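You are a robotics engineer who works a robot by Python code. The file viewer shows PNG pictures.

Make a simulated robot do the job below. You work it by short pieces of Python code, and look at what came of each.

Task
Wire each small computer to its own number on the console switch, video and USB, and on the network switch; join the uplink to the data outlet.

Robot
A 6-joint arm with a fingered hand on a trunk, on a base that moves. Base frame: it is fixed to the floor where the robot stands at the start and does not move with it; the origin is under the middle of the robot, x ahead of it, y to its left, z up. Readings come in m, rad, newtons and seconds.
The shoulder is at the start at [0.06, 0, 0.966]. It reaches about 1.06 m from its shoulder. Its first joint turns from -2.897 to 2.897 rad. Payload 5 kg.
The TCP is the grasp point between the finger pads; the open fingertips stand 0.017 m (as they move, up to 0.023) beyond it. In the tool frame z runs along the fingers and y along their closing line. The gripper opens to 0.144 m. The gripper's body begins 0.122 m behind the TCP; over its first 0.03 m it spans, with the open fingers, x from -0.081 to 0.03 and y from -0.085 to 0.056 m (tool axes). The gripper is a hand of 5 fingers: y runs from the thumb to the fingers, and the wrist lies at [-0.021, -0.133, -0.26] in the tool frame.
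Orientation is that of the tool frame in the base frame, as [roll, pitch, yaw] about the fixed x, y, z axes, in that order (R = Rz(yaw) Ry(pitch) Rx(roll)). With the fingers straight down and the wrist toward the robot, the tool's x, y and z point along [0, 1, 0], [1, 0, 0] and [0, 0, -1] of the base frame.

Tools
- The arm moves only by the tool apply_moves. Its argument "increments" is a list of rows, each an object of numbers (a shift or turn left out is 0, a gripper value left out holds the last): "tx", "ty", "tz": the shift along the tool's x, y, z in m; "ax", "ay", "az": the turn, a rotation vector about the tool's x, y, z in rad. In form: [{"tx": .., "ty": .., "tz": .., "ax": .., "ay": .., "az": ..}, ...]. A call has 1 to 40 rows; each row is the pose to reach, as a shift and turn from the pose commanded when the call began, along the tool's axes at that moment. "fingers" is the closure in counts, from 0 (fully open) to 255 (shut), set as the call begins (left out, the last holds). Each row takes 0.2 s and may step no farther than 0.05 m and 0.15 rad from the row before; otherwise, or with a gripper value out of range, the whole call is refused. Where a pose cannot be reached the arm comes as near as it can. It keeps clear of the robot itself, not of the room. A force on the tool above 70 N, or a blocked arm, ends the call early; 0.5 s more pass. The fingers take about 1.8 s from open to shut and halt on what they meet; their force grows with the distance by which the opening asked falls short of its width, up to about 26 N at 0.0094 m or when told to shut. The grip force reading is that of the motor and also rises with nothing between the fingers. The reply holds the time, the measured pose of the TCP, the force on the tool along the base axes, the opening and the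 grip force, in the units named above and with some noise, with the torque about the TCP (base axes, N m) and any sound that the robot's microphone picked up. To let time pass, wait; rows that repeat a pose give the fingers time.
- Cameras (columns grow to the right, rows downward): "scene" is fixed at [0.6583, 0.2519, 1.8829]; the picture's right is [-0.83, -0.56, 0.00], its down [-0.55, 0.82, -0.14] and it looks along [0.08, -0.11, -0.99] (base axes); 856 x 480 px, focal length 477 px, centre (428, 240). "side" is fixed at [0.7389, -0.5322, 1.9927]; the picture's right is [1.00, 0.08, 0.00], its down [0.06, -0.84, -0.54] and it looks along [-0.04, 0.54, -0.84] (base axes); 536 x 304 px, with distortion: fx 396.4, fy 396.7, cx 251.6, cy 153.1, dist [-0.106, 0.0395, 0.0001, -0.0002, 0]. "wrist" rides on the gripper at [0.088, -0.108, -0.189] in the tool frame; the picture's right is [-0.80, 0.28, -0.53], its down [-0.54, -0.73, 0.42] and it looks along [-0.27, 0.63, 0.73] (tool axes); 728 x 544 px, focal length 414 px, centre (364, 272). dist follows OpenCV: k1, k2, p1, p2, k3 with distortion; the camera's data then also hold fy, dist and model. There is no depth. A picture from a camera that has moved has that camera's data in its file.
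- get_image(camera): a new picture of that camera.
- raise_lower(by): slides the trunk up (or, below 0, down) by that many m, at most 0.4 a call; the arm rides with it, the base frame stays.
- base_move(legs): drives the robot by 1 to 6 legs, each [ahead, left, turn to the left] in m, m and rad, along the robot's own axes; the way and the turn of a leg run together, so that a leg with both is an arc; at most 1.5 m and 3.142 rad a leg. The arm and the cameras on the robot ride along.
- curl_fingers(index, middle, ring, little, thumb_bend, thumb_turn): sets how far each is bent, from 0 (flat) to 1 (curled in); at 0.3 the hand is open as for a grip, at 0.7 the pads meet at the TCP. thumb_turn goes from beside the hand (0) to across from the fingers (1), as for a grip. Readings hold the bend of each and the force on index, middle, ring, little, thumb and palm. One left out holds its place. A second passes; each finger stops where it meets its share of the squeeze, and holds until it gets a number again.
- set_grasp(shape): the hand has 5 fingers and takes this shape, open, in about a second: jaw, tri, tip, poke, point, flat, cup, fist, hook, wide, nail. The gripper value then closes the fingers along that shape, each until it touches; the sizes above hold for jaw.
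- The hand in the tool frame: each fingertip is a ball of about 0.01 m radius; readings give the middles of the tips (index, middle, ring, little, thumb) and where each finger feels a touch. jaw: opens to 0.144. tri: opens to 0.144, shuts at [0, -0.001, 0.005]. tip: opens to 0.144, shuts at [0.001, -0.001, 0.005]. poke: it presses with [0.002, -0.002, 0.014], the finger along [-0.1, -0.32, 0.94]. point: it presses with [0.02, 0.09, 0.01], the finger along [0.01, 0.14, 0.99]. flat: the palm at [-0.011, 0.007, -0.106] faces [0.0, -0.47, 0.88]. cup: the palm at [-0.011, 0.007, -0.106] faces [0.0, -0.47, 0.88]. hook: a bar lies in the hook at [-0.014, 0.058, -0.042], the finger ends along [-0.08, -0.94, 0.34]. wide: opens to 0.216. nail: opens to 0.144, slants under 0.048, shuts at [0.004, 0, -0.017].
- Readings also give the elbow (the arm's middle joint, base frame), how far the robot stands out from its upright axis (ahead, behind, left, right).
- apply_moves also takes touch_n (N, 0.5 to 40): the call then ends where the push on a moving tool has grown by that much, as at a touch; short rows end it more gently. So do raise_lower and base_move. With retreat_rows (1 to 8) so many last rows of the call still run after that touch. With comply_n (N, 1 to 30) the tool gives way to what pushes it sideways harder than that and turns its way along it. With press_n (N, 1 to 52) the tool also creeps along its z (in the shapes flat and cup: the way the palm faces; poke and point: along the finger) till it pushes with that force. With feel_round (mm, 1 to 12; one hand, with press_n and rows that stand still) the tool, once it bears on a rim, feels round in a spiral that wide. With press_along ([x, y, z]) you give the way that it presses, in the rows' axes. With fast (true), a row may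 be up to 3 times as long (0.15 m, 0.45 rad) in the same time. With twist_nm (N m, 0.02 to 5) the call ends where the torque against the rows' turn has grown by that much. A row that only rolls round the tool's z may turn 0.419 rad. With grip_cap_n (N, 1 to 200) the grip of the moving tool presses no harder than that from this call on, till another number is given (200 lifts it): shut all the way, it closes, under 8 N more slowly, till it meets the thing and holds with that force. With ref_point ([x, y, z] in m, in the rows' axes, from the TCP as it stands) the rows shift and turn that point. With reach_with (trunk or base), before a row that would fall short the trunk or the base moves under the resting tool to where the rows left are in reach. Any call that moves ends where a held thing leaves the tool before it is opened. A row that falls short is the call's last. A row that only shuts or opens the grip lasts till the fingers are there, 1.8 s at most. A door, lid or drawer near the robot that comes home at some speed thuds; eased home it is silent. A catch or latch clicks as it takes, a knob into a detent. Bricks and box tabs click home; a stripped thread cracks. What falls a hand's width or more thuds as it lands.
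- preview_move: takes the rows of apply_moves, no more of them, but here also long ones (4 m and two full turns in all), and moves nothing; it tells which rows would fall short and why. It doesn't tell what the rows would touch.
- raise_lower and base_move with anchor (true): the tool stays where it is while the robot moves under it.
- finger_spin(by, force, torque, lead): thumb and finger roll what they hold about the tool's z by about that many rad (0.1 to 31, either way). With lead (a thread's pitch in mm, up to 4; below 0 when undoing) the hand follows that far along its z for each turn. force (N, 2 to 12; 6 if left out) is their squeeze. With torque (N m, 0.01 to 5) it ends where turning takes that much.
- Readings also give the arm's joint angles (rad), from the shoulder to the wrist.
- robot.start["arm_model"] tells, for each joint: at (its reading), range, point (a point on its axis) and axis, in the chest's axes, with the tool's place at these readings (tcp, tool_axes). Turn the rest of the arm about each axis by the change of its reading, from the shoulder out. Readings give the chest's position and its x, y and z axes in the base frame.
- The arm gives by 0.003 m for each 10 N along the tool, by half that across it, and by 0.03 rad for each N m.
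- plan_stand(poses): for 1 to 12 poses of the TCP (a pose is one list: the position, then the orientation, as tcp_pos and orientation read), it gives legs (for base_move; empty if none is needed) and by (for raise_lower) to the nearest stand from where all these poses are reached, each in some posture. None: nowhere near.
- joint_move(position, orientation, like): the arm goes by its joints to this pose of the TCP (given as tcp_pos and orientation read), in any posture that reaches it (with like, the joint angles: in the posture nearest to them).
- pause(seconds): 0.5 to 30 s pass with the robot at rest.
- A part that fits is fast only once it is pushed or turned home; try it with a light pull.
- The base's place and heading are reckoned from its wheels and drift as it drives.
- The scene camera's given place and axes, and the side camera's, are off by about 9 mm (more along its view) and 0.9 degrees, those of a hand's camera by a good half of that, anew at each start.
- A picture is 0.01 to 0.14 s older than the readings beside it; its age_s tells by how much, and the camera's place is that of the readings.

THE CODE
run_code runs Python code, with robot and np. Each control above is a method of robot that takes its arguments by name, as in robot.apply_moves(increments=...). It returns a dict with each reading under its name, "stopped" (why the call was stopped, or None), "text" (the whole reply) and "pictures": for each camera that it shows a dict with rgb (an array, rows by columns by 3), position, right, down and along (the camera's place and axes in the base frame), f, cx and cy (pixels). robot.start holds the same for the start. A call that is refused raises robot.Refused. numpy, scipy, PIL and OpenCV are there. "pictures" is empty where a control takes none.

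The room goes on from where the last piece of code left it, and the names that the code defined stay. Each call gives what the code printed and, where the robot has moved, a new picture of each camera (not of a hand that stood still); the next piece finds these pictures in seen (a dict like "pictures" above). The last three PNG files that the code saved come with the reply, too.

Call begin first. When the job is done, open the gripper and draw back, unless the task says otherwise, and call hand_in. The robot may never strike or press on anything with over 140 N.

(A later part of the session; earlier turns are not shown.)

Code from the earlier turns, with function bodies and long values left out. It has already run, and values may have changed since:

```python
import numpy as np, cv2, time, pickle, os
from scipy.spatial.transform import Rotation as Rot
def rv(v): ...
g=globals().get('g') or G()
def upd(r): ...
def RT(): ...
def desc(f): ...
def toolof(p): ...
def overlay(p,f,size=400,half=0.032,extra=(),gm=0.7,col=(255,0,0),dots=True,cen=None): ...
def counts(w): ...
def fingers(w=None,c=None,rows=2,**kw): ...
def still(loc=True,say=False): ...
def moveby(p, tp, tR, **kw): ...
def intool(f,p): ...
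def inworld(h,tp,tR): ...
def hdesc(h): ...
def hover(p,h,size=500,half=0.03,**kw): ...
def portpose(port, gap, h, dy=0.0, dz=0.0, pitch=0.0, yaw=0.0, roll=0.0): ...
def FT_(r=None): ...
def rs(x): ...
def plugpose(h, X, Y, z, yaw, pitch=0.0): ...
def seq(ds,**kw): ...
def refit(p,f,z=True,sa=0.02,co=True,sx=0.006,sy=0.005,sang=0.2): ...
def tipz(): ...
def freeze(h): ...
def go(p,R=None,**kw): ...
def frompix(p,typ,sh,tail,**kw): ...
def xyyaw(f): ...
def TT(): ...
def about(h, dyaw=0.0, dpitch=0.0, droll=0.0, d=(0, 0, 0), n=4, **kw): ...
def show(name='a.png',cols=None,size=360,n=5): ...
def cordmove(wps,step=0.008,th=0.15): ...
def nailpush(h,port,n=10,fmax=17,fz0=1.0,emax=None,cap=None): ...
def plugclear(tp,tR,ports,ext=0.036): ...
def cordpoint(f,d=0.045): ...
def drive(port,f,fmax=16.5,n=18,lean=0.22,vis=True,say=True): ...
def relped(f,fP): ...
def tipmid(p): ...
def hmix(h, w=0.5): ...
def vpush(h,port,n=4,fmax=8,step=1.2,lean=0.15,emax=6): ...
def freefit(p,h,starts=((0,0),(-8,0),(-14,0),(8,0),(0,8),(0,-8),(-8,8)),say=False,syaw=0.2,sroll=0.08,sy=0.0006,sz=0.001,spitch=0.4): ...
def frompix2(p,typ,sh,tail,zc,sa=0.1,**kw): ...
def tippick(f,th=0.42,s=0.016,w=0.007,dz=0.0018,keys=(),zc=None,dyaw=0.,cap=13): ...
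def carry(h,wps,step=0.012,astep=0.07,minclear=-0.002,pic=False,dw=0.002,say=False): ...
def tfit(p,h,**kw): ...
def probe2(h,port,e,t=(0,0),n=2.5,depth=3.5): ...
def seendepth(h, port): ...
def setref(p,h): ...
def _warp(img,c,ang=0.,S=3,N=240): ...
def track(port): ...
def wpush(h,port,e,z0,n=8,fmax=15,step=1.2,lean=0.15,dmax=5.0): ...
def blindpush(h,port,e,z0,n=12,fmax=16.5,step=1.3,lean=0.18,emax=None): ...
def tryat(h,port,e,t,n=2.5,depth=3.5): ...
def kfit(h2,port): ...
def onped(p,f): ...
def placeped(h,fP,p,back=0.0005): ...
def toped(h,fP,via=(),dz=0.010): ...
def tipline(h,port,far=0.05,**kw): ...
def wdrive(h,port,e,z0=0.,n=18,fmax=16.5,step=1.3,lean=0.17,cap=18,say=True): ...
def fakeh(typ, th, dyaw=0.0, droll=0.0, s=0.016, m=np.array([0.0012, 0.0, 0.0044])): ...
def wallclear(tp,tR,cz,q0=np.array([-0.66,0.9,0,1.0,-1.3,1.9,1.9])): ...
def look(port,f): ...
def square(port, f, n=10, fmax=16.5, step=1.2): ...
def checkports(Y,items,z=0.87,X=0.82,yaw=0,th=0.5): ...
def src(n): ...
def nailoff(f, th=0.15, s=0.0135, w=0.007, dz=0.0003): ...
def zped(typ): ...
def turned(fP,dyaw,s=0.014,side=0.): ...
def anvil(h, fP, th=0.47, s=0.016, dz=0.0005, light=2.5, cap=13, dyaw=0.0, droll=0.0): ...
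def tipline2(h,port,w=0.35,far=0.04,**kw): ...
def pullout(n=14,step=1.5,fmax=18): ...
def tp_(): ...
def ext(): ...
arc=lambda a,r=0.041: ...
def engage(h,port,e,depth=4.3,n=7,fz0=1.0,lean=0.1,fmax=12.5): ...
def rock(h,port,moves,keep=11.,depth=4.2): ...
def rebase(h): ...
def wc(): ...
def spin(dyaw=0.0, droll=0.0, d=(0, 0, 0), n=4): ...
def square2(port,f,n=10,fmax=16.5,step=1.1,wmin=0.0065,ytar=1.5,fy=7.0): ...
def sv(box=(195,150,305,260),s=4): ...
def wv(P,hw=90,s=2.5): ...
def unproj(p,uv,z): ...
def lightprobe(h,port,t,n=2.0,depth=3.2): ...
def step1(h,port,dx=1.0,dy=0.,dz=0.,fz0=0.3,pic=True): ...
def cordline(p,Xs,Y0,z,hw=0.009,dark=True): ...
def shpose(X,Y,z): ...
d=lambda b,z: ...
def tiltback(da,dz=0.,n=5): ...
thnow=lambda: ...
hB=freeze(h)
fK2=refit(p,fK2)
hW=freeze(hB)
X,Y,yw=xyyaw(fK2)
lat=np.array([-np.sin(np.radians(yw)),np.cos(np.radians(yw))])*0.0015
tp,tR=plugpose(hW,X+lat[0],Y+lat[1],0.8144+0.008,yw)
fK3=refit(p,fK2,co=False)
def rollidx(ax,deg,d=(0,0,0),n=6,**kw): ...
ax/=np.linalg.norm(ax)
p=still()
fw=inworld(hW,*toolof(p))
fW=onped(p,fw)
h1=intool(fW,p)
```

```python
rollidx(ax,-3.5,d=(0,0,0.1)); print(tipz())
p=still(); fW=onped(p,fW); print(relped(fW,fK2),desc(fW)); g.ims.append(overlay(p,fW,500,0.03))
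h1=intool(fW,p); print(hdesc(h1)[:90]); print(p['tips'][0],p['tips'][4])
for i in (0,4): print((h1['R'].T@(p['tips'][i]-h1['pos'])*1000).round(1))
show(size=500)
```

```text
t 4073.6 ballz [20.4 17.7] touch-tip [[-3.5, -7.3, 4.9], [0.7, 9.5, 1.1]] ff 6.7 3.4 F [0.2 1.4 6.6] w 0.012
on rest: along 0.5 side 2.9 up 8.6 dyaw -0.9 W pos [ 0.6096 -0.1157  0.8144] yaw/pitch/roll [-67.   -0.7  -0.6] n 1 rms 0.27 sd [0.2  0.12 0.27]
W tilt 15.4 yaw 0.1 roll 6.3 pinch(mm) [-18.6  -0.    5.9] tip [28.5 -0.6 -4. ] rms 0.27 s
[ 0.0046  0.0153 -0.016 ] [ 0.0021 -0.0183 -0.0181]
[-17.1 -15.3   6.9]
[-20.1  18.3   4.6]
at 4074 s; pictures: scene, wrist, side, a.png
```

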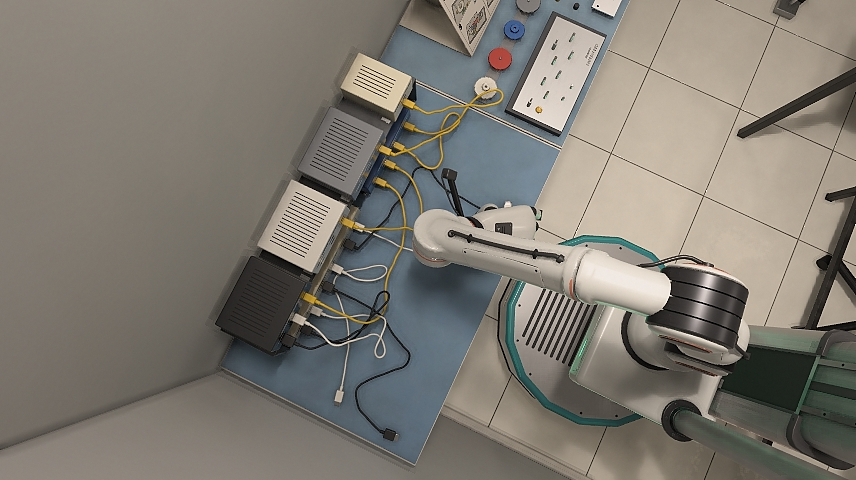

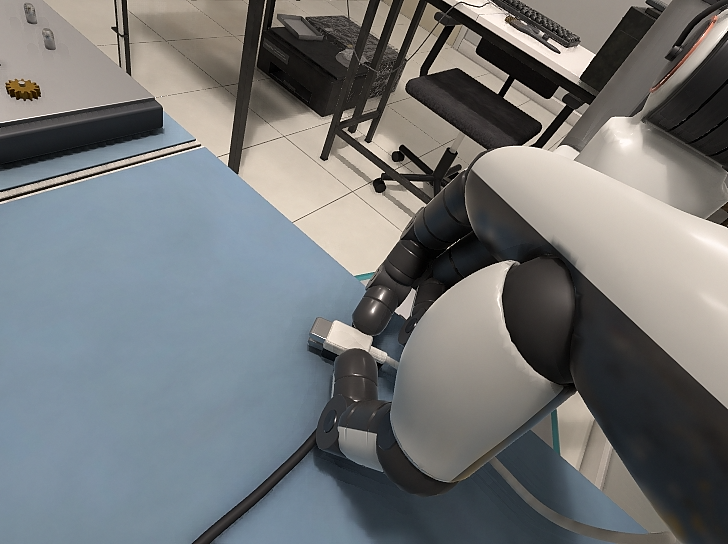

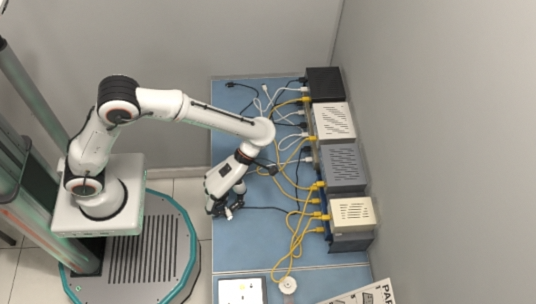

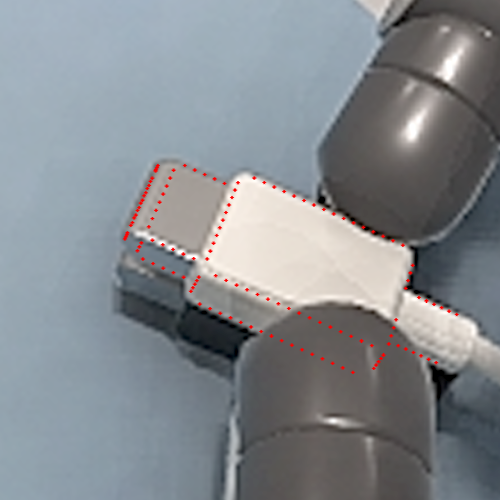

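```python
fingers(0.0138,rows=3,grip_cap_n=200); print(tipz())
fingers(c=255,rows=3,grip_cap_n=2); g.cap=2; print(tipz())
p=still(); fW2=onped(p,fW); print(relped(fW2,fK2),desc(fW2)); g.ims.append(overlay(p,fW2,500,0.03))
h1=intool(fW2,p); print(hdesc(h1)[:90]); print(p['tips'][0],p['tips'][4])
for i in (0,4): print((h1['R'].T@(p['tips'][i]-h1['pos'])*1000).round(1))
show(size=500)
```

```text
t 4075.8 ballz [19.5 17.4] touch-tip [[-4.1, -8.0, 5.6], [-0.2, 11.0, 1.3]] ff 0.9 0.2 F [ 0.4 -0.1  0.4] w 0.0126
t 4076.8 ballz [20.2 17.5] touch-tip [[-0.6, -9.5, 2.5], [-1.4, 9.4, 1.3]] ff 1.9 2.2 F [0.1 0.3 1.2] w 0.0119
on rest: along 0.8 side 1.9 up 8.8 dyaw -1.7 W pos [ 0.6088 -0.1165  0.8145] yaw/pitch/roll [-67.8  -1.   -0.3] n 1 rms 0.23 sd [0.21 0.12 0.26]
W tilt 15.1 yaw 0.9 roll 6.6 pinch(mm) [-18.8   0.1   6.1] tip [28.6 -0.2 -3.9] rms 0.23 s
[ 0.0042  0.0161 -0.0156] [ 0.0029 -0.0182 -0.0175]
[-17.3 -16.    6.9]
[-19.6  18.2   4.4]
at 4077 s; pictures: scene, wrist, side, a.png
```

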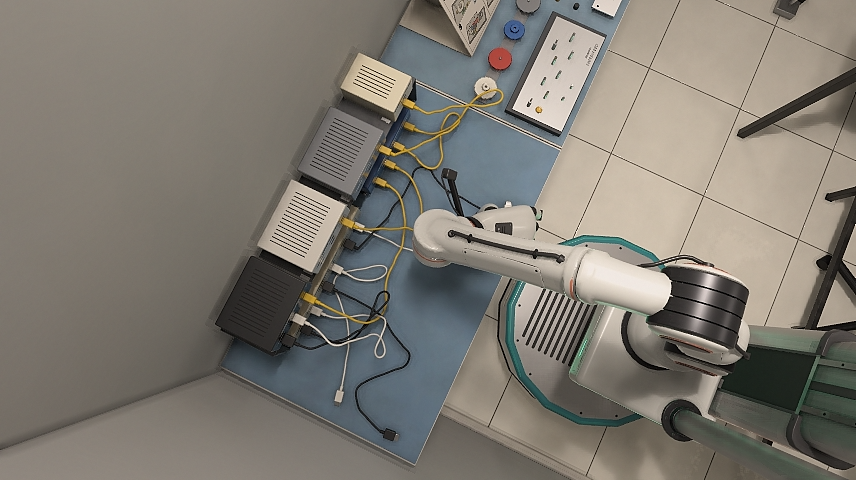

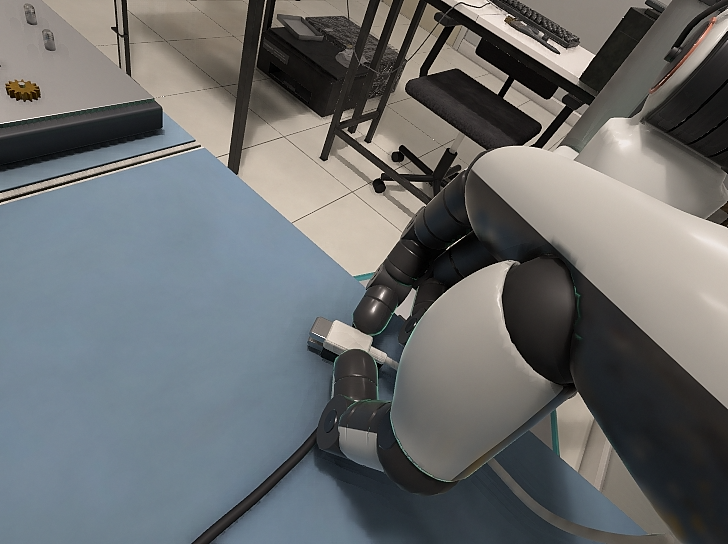

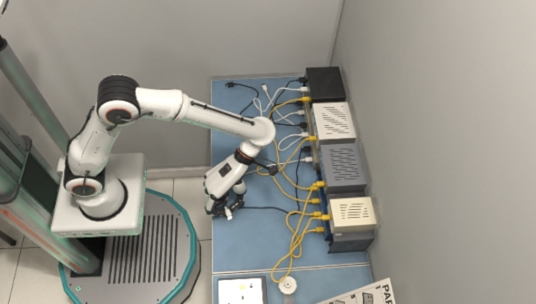

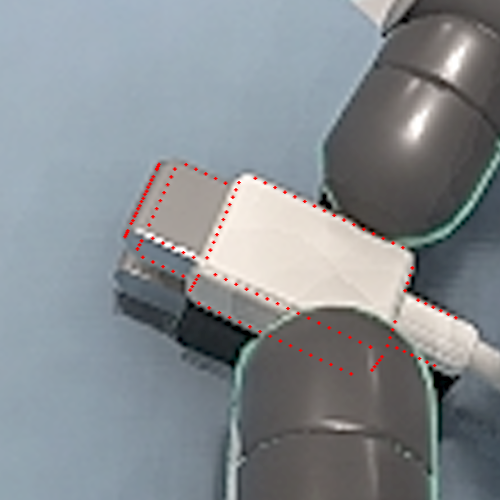

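```python
seq([(0,0,0),(0,0,-1.3),(0,0,-1.3),(0,0,-1.3)],fingers=counts(0.0142),grip_cap_n=200); print(tipz())
fingers(c=255,rows=3,grip_cap_n=2); g.cap=2; print(tipz())
p=still(); fW2=onped(p,fW2); print(relped(fW2,fK2),desc(fW2)); g.ims.append(overlay(p,fW2,500,0.03))
h1=intool(fW2,p); print(hdesc(h1)[:90]); print(p['tips'][0],p['tips'][4])
for i in (0,4): print((h1['R'].T@(p['tips'][i]-h1['pos'])*1000).round(1))
show(size=500)
```

```text
t 4078.2 ballz [20.2 16.7] touch-tip [[-5.5, -6.9, 6.9], [-1.0, 9.9, 0.4]] ff 6.8 0.6 F [-0.8 -0.6  6.4] w 0.0143
t 4079.0 ballz [20.3 16.8] touch-tip [[-5.6, -7.6, 8.4], [-0.6, 10.3, 0.2]] ff 7.6 1.3 F [-0.9 -0.6  6.8] w 0.0142
on rest: along -0.4 side 0.9 up 8.7 dyaw -3.7 W pos [ 0.6074 -0.1157  0.8144] yaw/pitch/roll [-69.7   0.3  -0. ] n 1 rms 0.24 sd [0.22 0.12 0.27]
W tilt 16.7 yaw 2.6 roll 6.9 pinch(mm) [-18.9   0.5   4.5] tip [28.7  1.3 -4.6] rms 0.24 s
[ 0.0045  0.0167 -0.0169] [ 0.0027 -0.0178 -0.0181]
[-16.9 -16.    6.7]
[-20.6  18.2   3.2]
at 4080 s; pictures: scene, wrist, side, a.png
```

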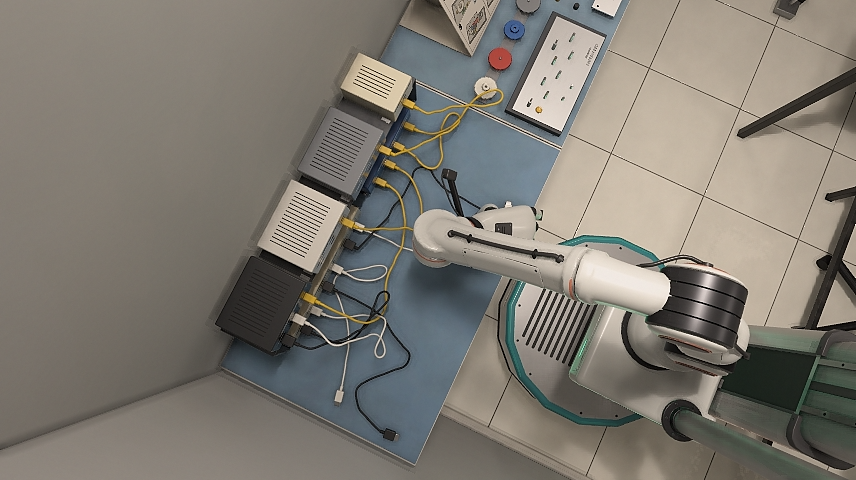

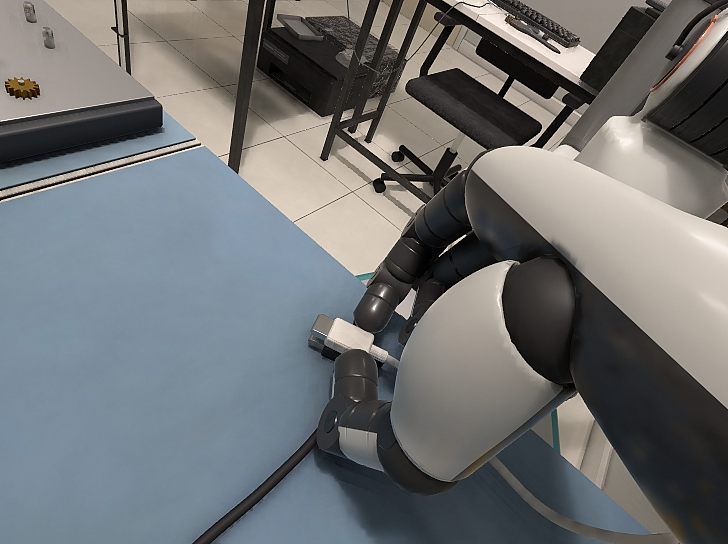

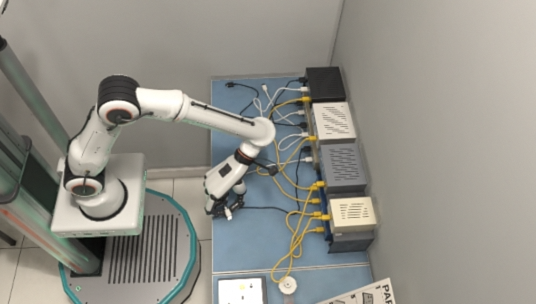

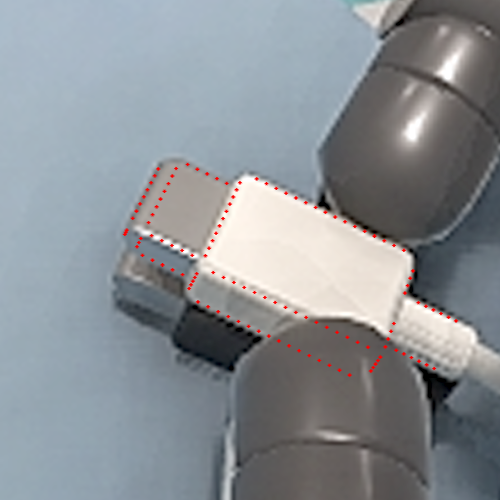

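```python
seq([(0,0,0.6),(0,0,1.2),(0,0,1.2),(0,0,1.2)]); print(tipz())
fingers(c=255,rows=3,grip_cap_n=5); g.cap=5; print(tipz())
p=still(); fW2=onped(p,fW2); print(relped(fW2,fK2),desc(fW2)); g.ims.append(overlay(p,fW2,500,0.03))
h1=intool(fW2,p); print(hdesc(h1)[:90]); print(p['tips'][0],p['tips'][4])
for i in (0,4): print((h1['R'].T@(p['tips'][i]-h1['pos'])*1000).round(1))
show(size=500)
```

```text
t 4080.5 ballz [20.4 16.9] touch-tip [[-5.5, -7.4, 6.5], [-1.2, 9.9, 0.3]] ff 5.8 1.3 F [-0.3 -0.4  5.3] w 0.0141
t 4081.4 ballz [19.8 16.4] touch-tip [[-3.5, -8.4, 5.1], [-0.7, 9.7, 0.9]] ff 6.1 3.3 F [-0.1  0.   3.9] w 0.0142
on rest: along -0.6 side 0.8 up 8.6 dyaw -2.0 W pos [ 0.6073 -0.1156  0.8143] yaw/pitch/roll [-68.   -1.4  -0.8] n 1 rms 0.25 sd [0.21 0.12 0.27]
W tilt 14.8 yaw 1.1 roll 6.0 pinch(mm) [-18.5   1.    4.8] tip [28.8  1.  -5.2] rms 0.25 s
[ 0.004   0.0169 -0.0169] [ 0.0027 -0.0178 -0.0181]
[-17.5 -15.8   6.7]
[-19.7  18.8   3.9]
at 4082 s; pictures: scene, wrist, side, a.png
```

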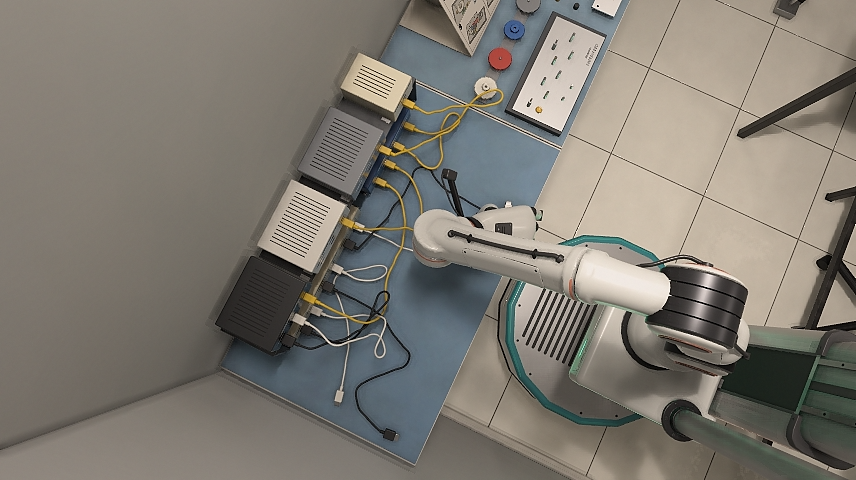

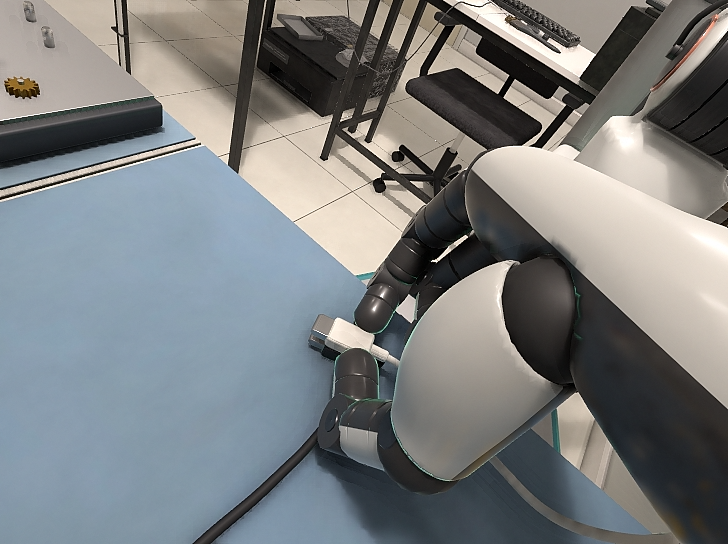

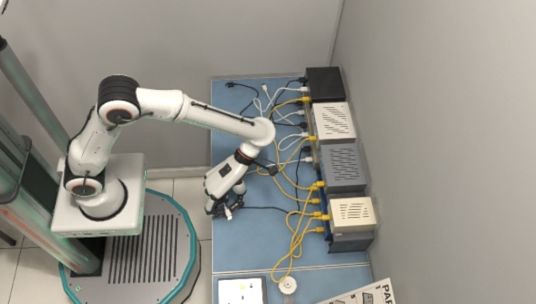

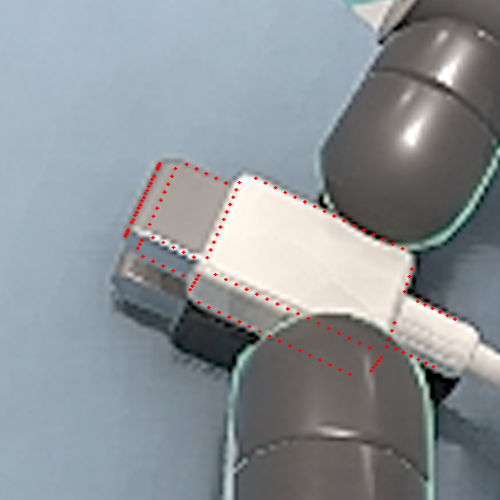

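```python
hopen=intool(fW2,p); hopen.pop('h0',None); hopen['m']=tipmid(p)
seq([(0,0,0.6),(0,0,1.2),(0,0,1.2),(0,0,1.2)]); print(tipz())
fingers(c=255,rows=3,grip_cap_n=8); g.cap=8; print(tipz())
seq([(0,0,1),(0,0,2),(0,0,4),(0,0,6),(0,0,6),(0,0,6)]); print(tipz())
p=still(); h=dict(hopen); h['h0']=hopen; h2=freefit(p,h,starts=((0,0),(4,0)),spitch=0.1,sz=0.001,sroll=0.08); print(hdesc(h2)[:90]); g.ims.append(hover(p,h2))
for i in (0,4): print((h2['R'].T@(p['tips'][i]-h2['pos'])*1000).round(1))
show(size=500)
```

```text
t 4082.8 ballz [20.9 17.5] touch-tip [[-1.4, -9.4, 2.4], [-1.5, 9.3, 0.8]] ff 3.2 3.0 F [-0.4  0.   0.4] w 0.0133
t 4083.8 ballz [20.1 17.8] touch-tip [[-1.0, -8.5, 3.3], [-1.5, 10.1, 1.6]] ff 3.8 3.0 F [0.3 0.3 0.7] w 0.013
t 4085.1 ballz [23.8 21.5] touch-tip [[0.3, -7.0, 0.7], [-0.6, 9.6, 2.3]] ff 2.5 2.7 F [ 0.2  0.1 -0.2] w 0.0132
W tilt 15.7 yaw -0.3 roll 9.7 pinch(mm) [-18.6  -0.1   3.9] tip [29.  -0.9 -5.9] rms 0.24 
[-17.5 -15.7   5.7]
[-19.4  17.6   1.7]
at 4086 s; pictures: scene, wrist, side, a.png
```

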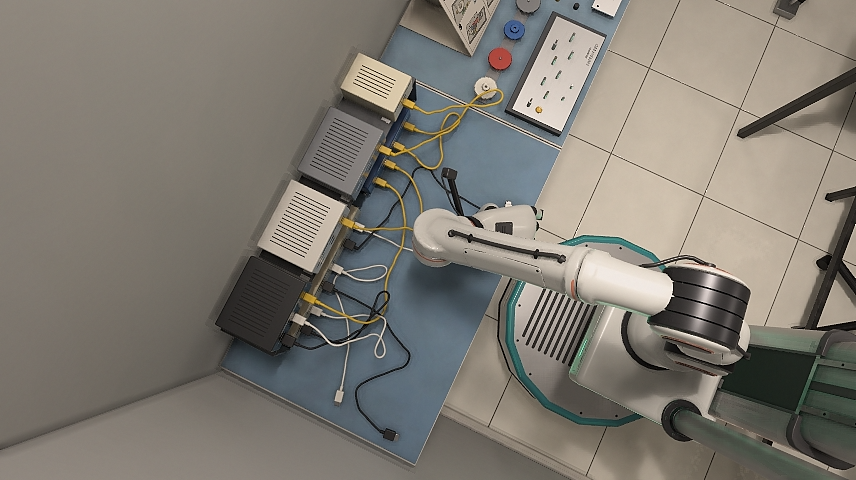

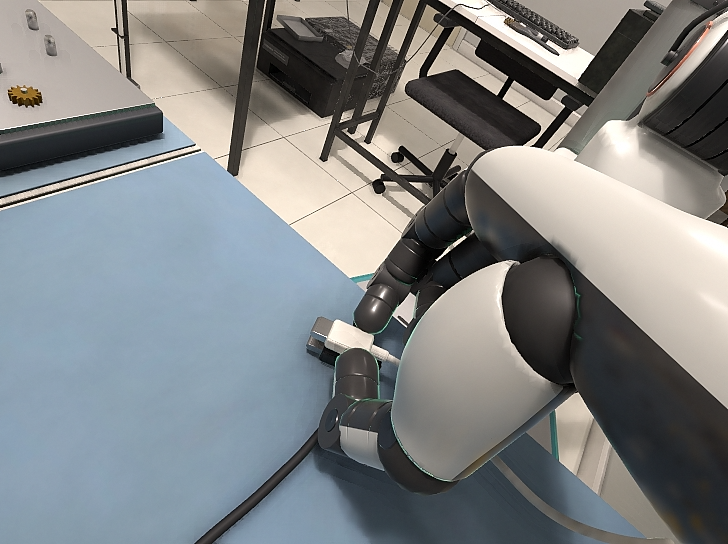

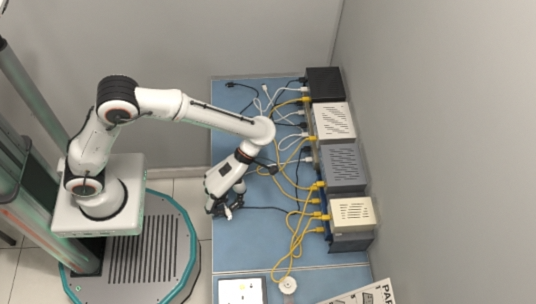

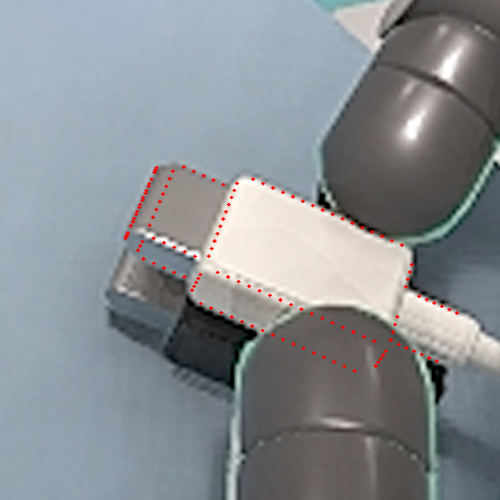

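```python
for cap in (12,16,21):
    fingers(c=255,rows=4,grip_cap_n=cap); g.cap=cap; print(cap,tipz())
    if g.r['width']<0.0108: break
upd(robot.pause(seconds=1.5)); print(tipz())
p=still(); h3=freefit(p,h2,starts=((0,0),(4,0)),spitch=0.1,sz=0.001,sroll=0.08); print(hdesc(h3)[:90]); g.ims.append(hover(p,h3))
for i in (0,4): print((h3['R'].T@(p['tips'][i]-h3['pos'])*1000).round(1))
show(size=500)
```

```text
12 t 4086.5 ballz [25.3 21.5] touch-tip [[-1.6, -7.2, 3.0], [0.5, 10.1, 1.6]] ff 3.4 3.8 F [-0.1 -0.3  0.1] w 0.0131
16 t 4087.4 ballz [25.3 20. ] touch-tip [[-1.1, -7.3, 3.0], [-0.8, 8.6, 0.3]] ff 5.0 5.6 F [0.  0.2 0. ] w 0.0117
21 t 4088.3 ballz [25.3 21.8] touch-tip [[-0.1, -6.8, 3.5], [-1.6, 9.2, 2.4]] ff 7.1 7.9 F [-0.1  0.2  0.1] w 0.0113
t 4089.8 ballz [25.2 21.7] touch-tip [[-0.3, -6.4, 3.9], [-0.7, 9.5, 1.9]] ff 7.1 7.8 F [0.3 0.  0. ] w 0.0113
W tilt 15.8 yaw -0.9 roll 10.7 pinch(mm) [-18.9  -0.6   3.7] tip [29.2 -1.7 -6. ] rms 0.25
[-18.7 -15.    7.3]
[-19.2  16.4   1.6]
at 4090 s; pictures: scene, wrist, side, a.png
```

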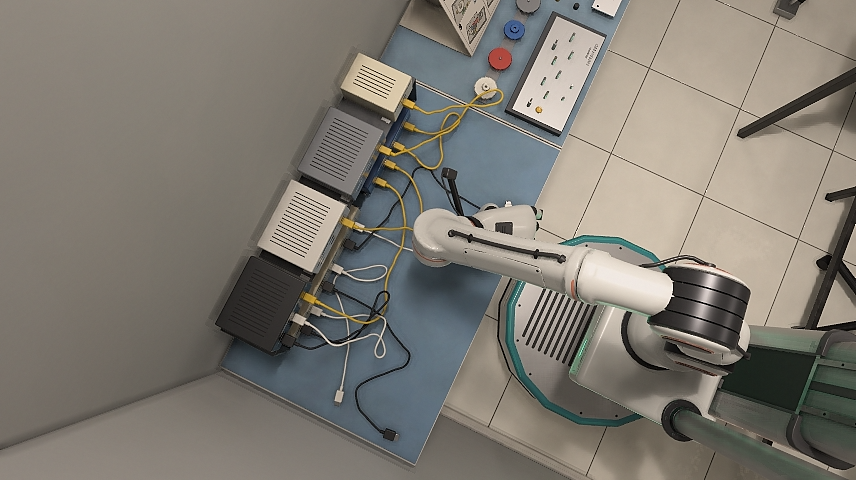

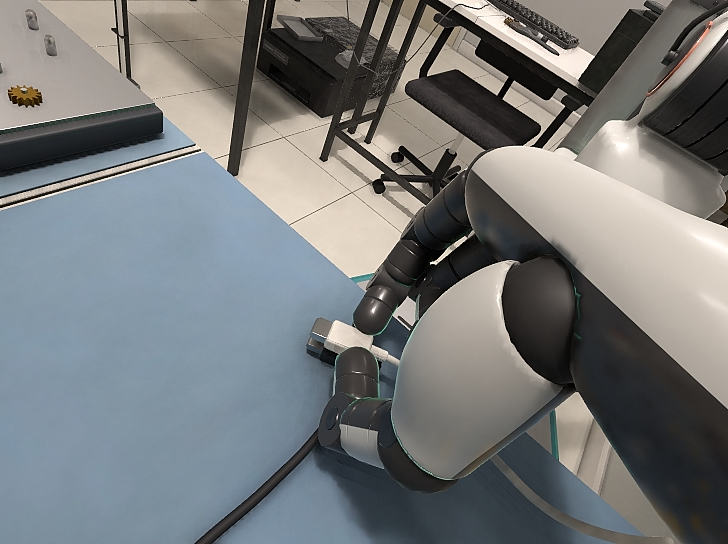

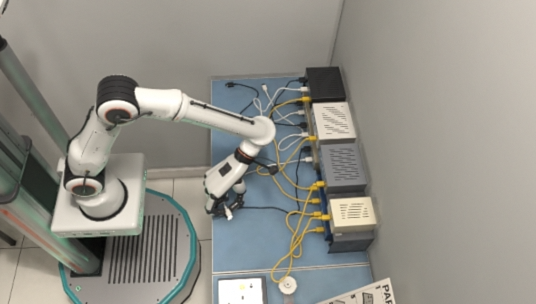

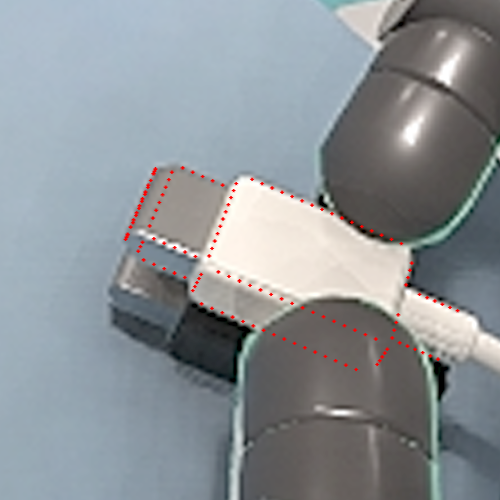

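```python
print(src('plugclear')); print(src('portpose')); print(src('tfit')); print(src('probe2')); print(src('rock')); print(src('nailpush')); print(src('go'))
```

```text
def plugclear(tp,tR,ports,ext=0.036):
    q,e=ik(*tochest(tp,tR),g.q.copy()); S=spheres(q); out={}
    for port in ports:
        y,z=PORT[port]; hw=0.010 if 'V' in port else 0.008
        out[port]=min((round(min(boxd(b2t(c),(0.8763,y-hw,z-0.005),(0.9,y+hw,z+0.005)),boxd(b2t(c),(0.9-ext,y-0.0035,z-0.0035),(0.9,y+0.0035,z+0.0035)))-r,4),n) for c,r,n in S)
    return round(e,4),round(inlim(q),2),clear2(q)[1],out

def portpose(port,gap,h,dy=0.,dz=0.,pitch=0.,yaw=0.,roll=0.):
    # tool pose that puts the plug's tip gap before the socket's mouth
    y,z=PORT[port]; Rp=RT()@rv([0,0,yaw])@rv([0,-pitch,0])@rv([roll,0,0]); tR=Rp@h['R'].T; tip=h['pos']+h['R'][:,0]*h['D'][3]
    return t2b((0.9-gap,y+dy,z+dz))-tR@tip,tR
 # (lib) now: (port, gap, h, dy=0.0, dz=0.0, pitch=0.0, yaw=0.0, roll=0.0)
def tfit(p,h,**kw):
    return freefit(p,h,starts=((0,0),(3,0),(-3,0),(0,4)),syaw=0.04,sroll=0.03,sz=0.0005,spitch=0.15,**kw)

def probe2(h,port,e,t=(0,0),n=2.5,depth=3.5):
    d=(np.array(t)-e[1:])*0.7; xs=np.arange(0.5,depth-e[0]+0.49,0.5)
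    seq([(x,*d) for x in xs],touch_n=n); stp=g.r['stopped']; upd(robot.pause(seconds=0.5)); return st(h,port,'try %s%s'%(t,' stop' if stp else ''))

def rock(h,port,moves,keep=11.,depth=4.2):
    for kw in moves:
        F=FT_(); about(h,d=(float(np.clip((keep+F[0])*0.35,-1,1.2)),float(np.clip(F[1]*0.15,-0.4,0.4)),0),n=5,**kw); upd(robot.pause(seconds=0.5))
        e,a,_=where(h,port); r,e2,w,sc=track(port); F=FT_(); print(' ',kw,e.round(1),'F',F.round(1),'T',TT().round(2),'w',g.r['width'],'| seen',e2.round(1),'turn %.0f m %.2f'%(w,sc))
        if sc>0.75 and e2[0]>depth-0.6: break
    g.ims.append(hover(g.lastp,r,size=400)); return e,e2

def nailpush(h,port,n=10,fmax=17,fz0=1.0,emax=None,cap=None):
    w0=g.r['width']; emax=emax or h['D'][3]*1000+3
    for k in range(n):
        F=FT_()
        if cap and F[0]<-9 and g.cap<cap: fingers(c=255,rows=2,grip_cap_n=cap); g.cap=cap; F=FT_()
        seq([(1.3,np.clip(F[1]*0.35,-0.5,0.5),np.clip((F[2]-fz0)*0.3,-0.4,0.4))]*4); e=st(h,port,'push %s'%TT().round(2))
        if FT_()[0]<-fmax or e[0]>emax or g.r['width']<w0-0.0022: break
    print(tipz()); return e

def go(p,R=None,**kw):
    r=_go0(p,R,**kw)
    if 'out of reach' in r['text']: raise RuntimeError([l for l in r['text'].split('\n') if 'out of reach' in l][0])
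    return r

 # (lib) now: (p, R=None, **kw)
at 4090 s; pictures: none, as the robot has not moved
```

```python
hW=freeze(h3); hW['m']=tipmid(p); hW['h0']['m']=tipmid(p)
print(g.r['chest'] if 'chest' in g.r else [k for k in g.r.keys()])
for gap in (0.03,0.0,-0.005):
    tp,tR=portpose('C3U',gap,hW); print(gap,plugclear(tp,tR,['C3L','C2L']))
wps=[(0.625,-0.11,0.86,-62),(0.69,-0.04,0.92,-40),(0.74,-0.03,0.96,-5),(0.80,-0.035,0.94,2)]
for wp in wps:
    tp,tR=plugpose(hW,*wp); print(wp,plugclear(tp,tR,['C3L','C2L']))
print(src('spheres'))
```

```text
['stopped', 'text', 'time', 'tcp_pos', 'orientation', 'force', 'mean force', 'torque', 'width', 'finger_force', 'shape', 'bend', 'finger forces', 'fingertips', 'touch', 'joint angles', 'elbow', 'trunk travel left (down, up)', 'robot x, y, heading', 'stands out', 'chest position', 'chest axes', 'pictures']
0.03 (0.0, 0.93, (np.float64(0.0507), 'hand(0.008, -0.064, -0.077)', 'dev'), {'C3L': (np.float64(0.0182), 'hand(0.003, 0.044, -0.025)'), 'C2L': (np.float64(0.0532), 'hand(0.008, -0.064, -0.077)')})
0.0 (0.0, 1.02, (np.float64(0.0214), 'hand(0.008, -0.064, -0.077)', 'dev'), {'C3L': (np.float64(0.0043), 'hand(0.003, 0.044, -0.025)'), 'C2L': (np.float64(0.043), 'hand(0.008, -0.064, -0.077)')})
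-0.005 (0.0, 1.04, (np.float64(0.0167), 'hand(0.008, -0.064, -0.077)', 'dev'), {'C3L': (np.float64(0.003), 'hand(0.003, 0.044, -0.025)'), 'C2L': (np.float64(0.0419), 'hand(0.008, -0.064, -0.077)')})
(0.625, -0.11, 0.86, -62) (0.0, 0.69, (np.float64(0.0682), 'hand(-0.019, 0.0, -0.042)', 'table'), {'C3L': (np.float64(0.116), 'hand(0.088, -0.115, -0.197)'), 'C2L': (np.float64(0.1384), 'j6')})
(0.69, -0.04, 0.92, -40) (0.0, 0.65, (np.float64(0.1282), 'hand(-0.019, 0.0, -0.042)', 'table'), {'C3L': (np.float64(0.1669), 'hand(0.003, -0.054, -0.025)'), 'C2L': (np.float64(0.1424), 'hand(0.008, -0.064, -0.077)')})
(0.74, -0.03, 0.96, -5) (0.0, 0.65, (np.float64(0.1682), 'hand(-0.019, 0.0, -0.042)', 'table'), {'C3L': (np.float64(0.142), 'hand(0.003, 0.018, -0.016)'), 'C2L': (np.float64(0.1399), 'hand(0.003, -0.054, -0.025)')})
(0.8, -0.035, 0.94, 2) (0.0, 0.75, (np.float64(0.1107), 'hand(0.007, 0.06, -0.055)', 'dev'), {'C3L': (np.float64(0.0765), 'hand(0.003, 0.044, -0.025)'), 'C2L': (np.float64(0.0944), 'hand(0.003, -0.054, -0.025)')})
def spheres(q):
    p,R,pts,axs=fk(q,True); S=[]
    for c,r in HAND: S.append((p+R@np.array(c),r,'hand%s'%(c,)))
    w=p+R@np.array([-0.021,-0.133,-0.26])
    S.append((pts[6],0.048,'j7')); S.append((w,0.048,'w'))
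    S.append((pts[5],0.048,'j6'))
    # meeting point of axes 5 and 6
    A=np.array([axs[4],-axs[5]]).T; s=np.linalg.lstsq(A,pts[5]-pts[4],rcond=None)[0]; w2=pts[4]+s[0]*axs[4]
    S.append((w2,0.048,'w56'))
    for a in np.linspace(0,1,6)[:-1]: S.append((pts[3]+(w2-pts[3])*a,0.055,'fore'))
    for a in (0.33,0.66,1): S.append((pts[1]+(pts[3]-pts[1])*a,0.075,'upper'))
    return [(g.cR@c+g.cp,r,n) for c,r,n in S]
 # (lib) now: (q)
at 4090 s; pictures: none, as the robot has not moved
```

```python
fingers(c=255,rows=2,grip_cap_n=16); g.cap=16; print(tipz())
go(g.p+[0,0,0.02],step=0.005,minclear=-0.03,say=False,hold=0)
hW=carry(hW,wps,step=0.008,astep=0.05,say=True); print(g.lost)
p=still(); h4=tfit(p,hW); print(hdesc(h4)[:90]); g.ims.append(hover(p,h4)); sv((250,150,360,260))
show(size=500)
```

```text
t 4091.0 ballz [25.2 21.7] touch-tip [[0.3, -6.7, 4.6], [-0.8, 9.5, 2.4]] ff 6.5 7.1 F [ 0.2  0.1 -0.1] w 0.0112
  [0.625, -0.11, 0.86, -62.0] t 4093.5 ballz [64.1 58.7] touch-tip [[-0.6, -7.4, 3.6], [-0.5, 8.9, 1.8]] ff 6.9 7.9 F [-0.1  0.6 -1. ] w 0.0112
  [0.69, -0.04, 0.92, -40.0] t 4096.7 ballz [126.1 120.5] touch-tip [[-2.3, -5.3, 8.0], [0.1, 8.5, 4.5]] ff 5.7 5.4 F [-0.3 -0.4  0.1] w 0.0102
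  [0.74, -0.03, 0.96, -5.0] t 4099.8 ballz [165.3 159.6] touch-tip [[-2.5, -5.2, 9.0], [0.3, 9.0, 4.5]] ff 5.7 5.3 F [-0.8 -0.8 -0.4] w 0.0102
  [0.8, -0.035, 0.94, 2.0] t 4101.8 ballz [143.8 139.2] touch-tip [[-2.9, -5.6, 8.1], [0.6, 8.0, 5.0]] ff 5.2 5.0 F [ 0.1 -0.  -0.3] w 0.0094
False
W tilt 9.2 yaw 1.0 roll 15.2 pinch(mm) [-18.7  -0.3   5.1] tip [30.  -1.2 -7.8] rms 0.62 s
at 4102 s; pictures: scene, wrist, side, a.png
```

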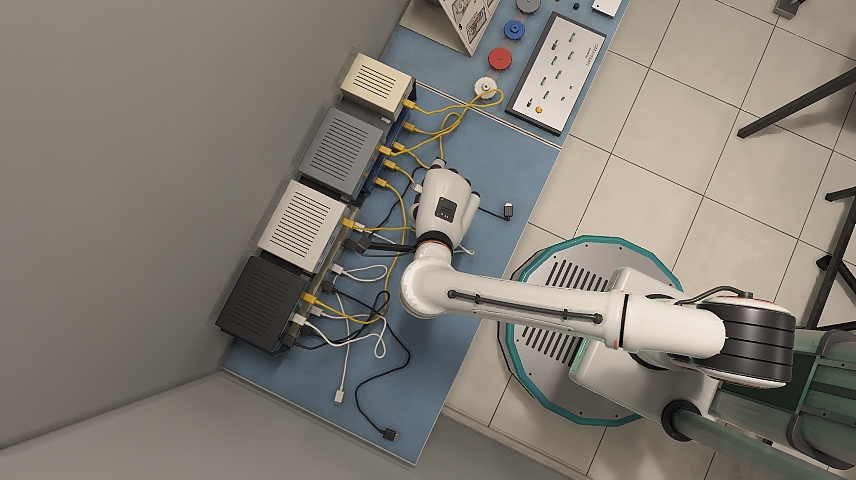

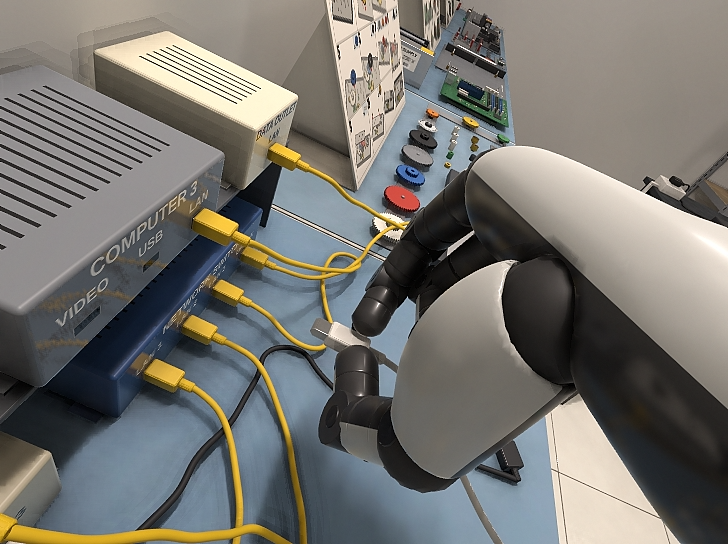

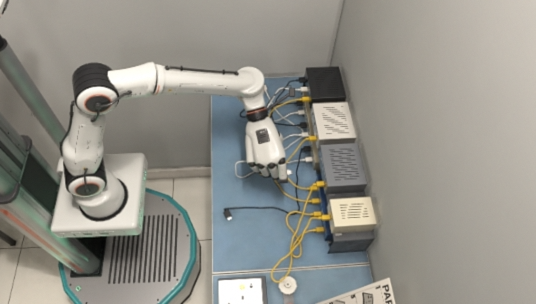

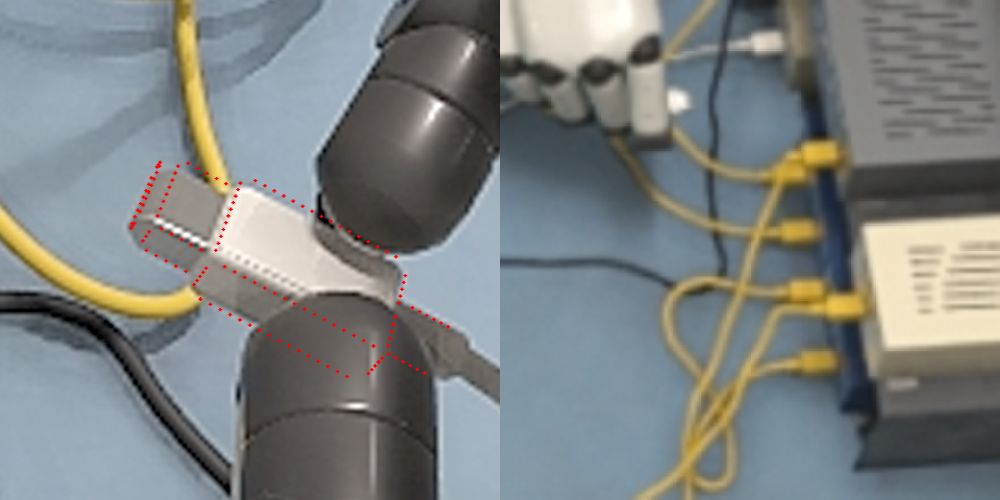

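```python
fingers(c=255,rows=3,grip_cap_n=8); g.cap=8; print(tipz())
p=still(); best=[]
for rl in (10,20,30):
    hh=dict(h4); hh['R']=hW['R']@rv([np.radians(rl-10)*s_,0,0]) if (s_:=1) else None; hh['pos']=hW['pos']+hW['R']@[0,0,-0.002]; hh.pop('h0',None); hh['m']=tipmid(p); hh['h0']=dict(hh)
    r=freefit(p,hh,starts=((0,0),(0,-8),(0,8)),sroll=0.3,sz=0.003,sy=0.0015); best.append(r); print(rl,hdesc(r)[:90],'edge %.0f'%r['edge'])
h5=max(best,key=lambda a:a['edge']-100*a['rms']); g.ims=[hover(p,h5),hover(p,h5,dots=False)]
for i in (0,4): print((h5['R'].T@(p['tips'][i]-h5['pos'])*1000).round(1))
show(size=500)
```

```text
t 4103.3 ballz [144.1 139.7] touch-tip [[-2.8, -4.7, 8.7], [-1.9, 8.0, 4.3]] ff 3.4 2.6 F [ 0.1 -0.1 -0.2] w 0.0093
10 W tilt 11.0 yaw 1.2 roll 26.6 pinch(mm) [-18.8   0.2   5. ] tip [29.9 -1.5 -7.2] rms 0.43  edge 47
20 W tilt 11.8 yaw 1.6 roll 26.8 pinch(mm) [-18.8   0.6   5.2] tip [29.6 -1.  -6.4] rms 0.43  edge 46
30 W tilt 10.7 yaw 1.0 roll 26.5 pinch(mm) [-18.9  -0.1   4.9] tip [30.  -1.8 -7.6] rms 0.43  edge 47
[-16.8 -12.2  10.4]
[-19.3  14.   -1.2]
at 4104 s; pictures: scene, wrist, side, a.png
```

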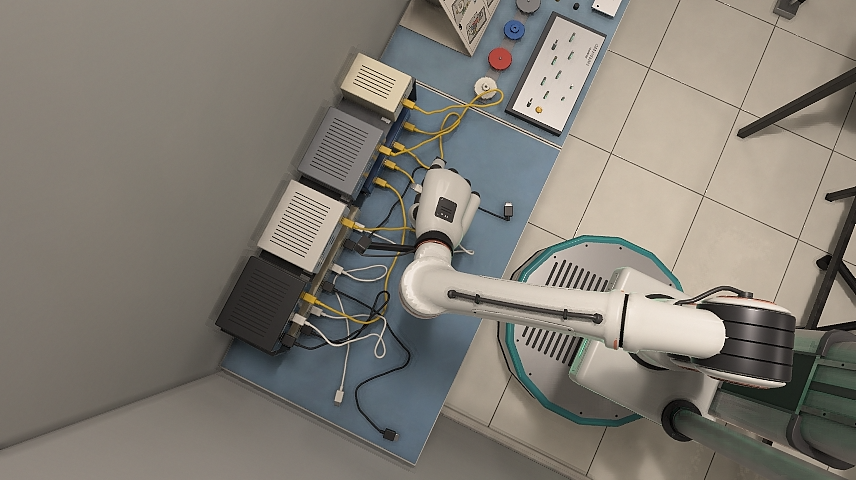

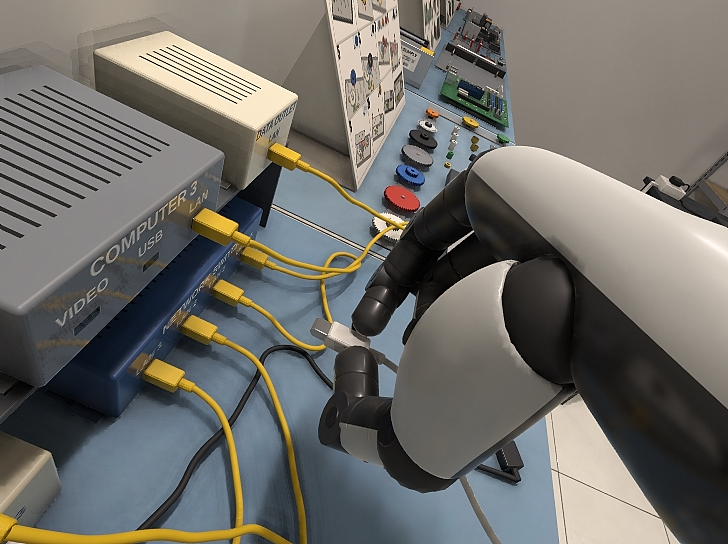

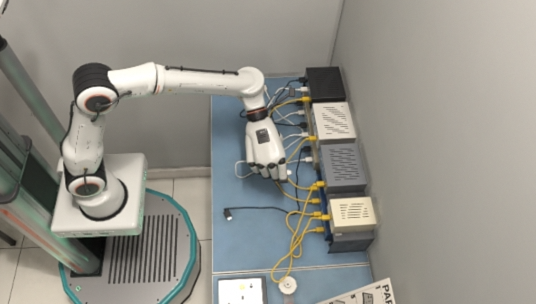

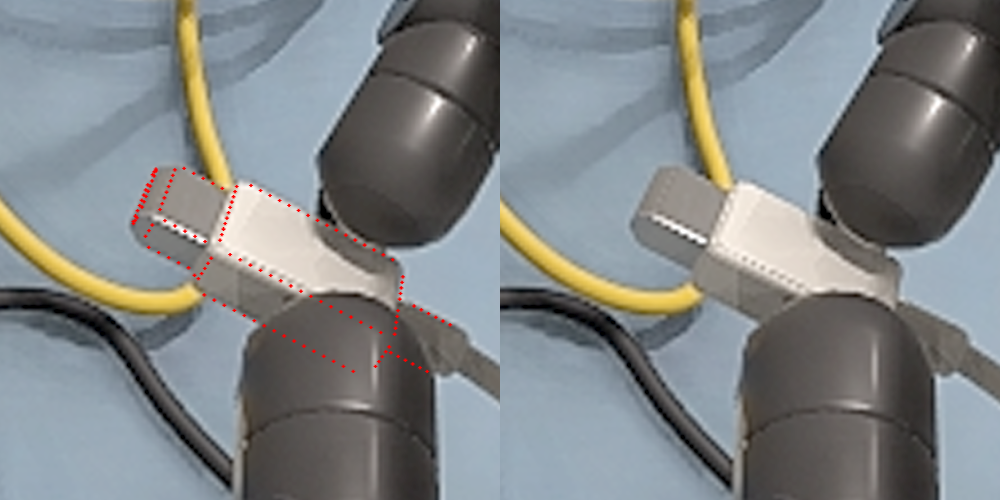

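```python
X,Y,yw=xyyaw(fK2)
back=[(0.74,-0.03,0.94,-5),(0.68,-0.04,0.89,-40),(0.61,-0.09,0.85,-62),(X-0.004,Y+0.009,0.836,yw)]
hW=carry(hW,back,step=0.007,astep=0.05,say=True,minclear=-0.01,dw=0.003); print(g.lost)
p=still(); h6=freefit(p,h5,starts=((0,0),(0,-8),(0,8)),sroll=0.3,sz=0.003,sy=0.0015); print(hdesc(h6)[:90]); g.ims.append(hover(p,h6))
fK3=refit(p,fK2,co=False); print(desc(fK3)); g.ims.append(overlay(p,fK2,500,0.04))
show(size=500)
```

```text
[0.74, -0.03, 0.94, -5.0] t 4105.8 ballz [145.8 141.7] touch-tip [[-4.4, -5.1, 8.4], [-1.6, 6.9, 4.9]] ff 2.7 2.2 F [-0.8 -0.1  0.5] w 0.0094
  [0.68, -0.04, 0.89, -40.0] t 4108.9 ballz [96.  92.1] touch-tip [[-3.0, -7.4, 8.1], [-0.9, 9.1, 6.2]] ff 2.3 2.2 F [ 1.6 -0.2 -0.1] w 0.0095
  [0.61, -0.09, 0.85, -62.0] t 4112.0 ballz [53.7 49.5] touch-tip [[-3.2, -5.8, 9.6], [-0.6, 9.5, 5.0]] ff 2.8 2.6 F [-0.1  0.   0. ] w 0.0088
  [0.603, -0.107, 0.836, -66.027] t 4113.1 ballz [41.6 37.4] touch-tip [[-3.3, -5.7, 10.1], [-1.0, 8.3, 5.4]] ff 2.7 2.7 F [-0.4  1.2 -0.2] w 0.0088
False
W tilt 13.3 yaw 1.6 roll 27.8 pinch(mm) [-19.3   0.6   5.2] tip [29.9 -1.1 -5.7] rms 0.34 
K pos [ 0.6057 -0.1166  0.8059] yaw/pitch/roll [-66.9   0.2   1.5] n 1 rms 0.28 sd [0.21 0.17 0.29]
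at 4114 s; pictures: scene, wrist, side, a.png
```

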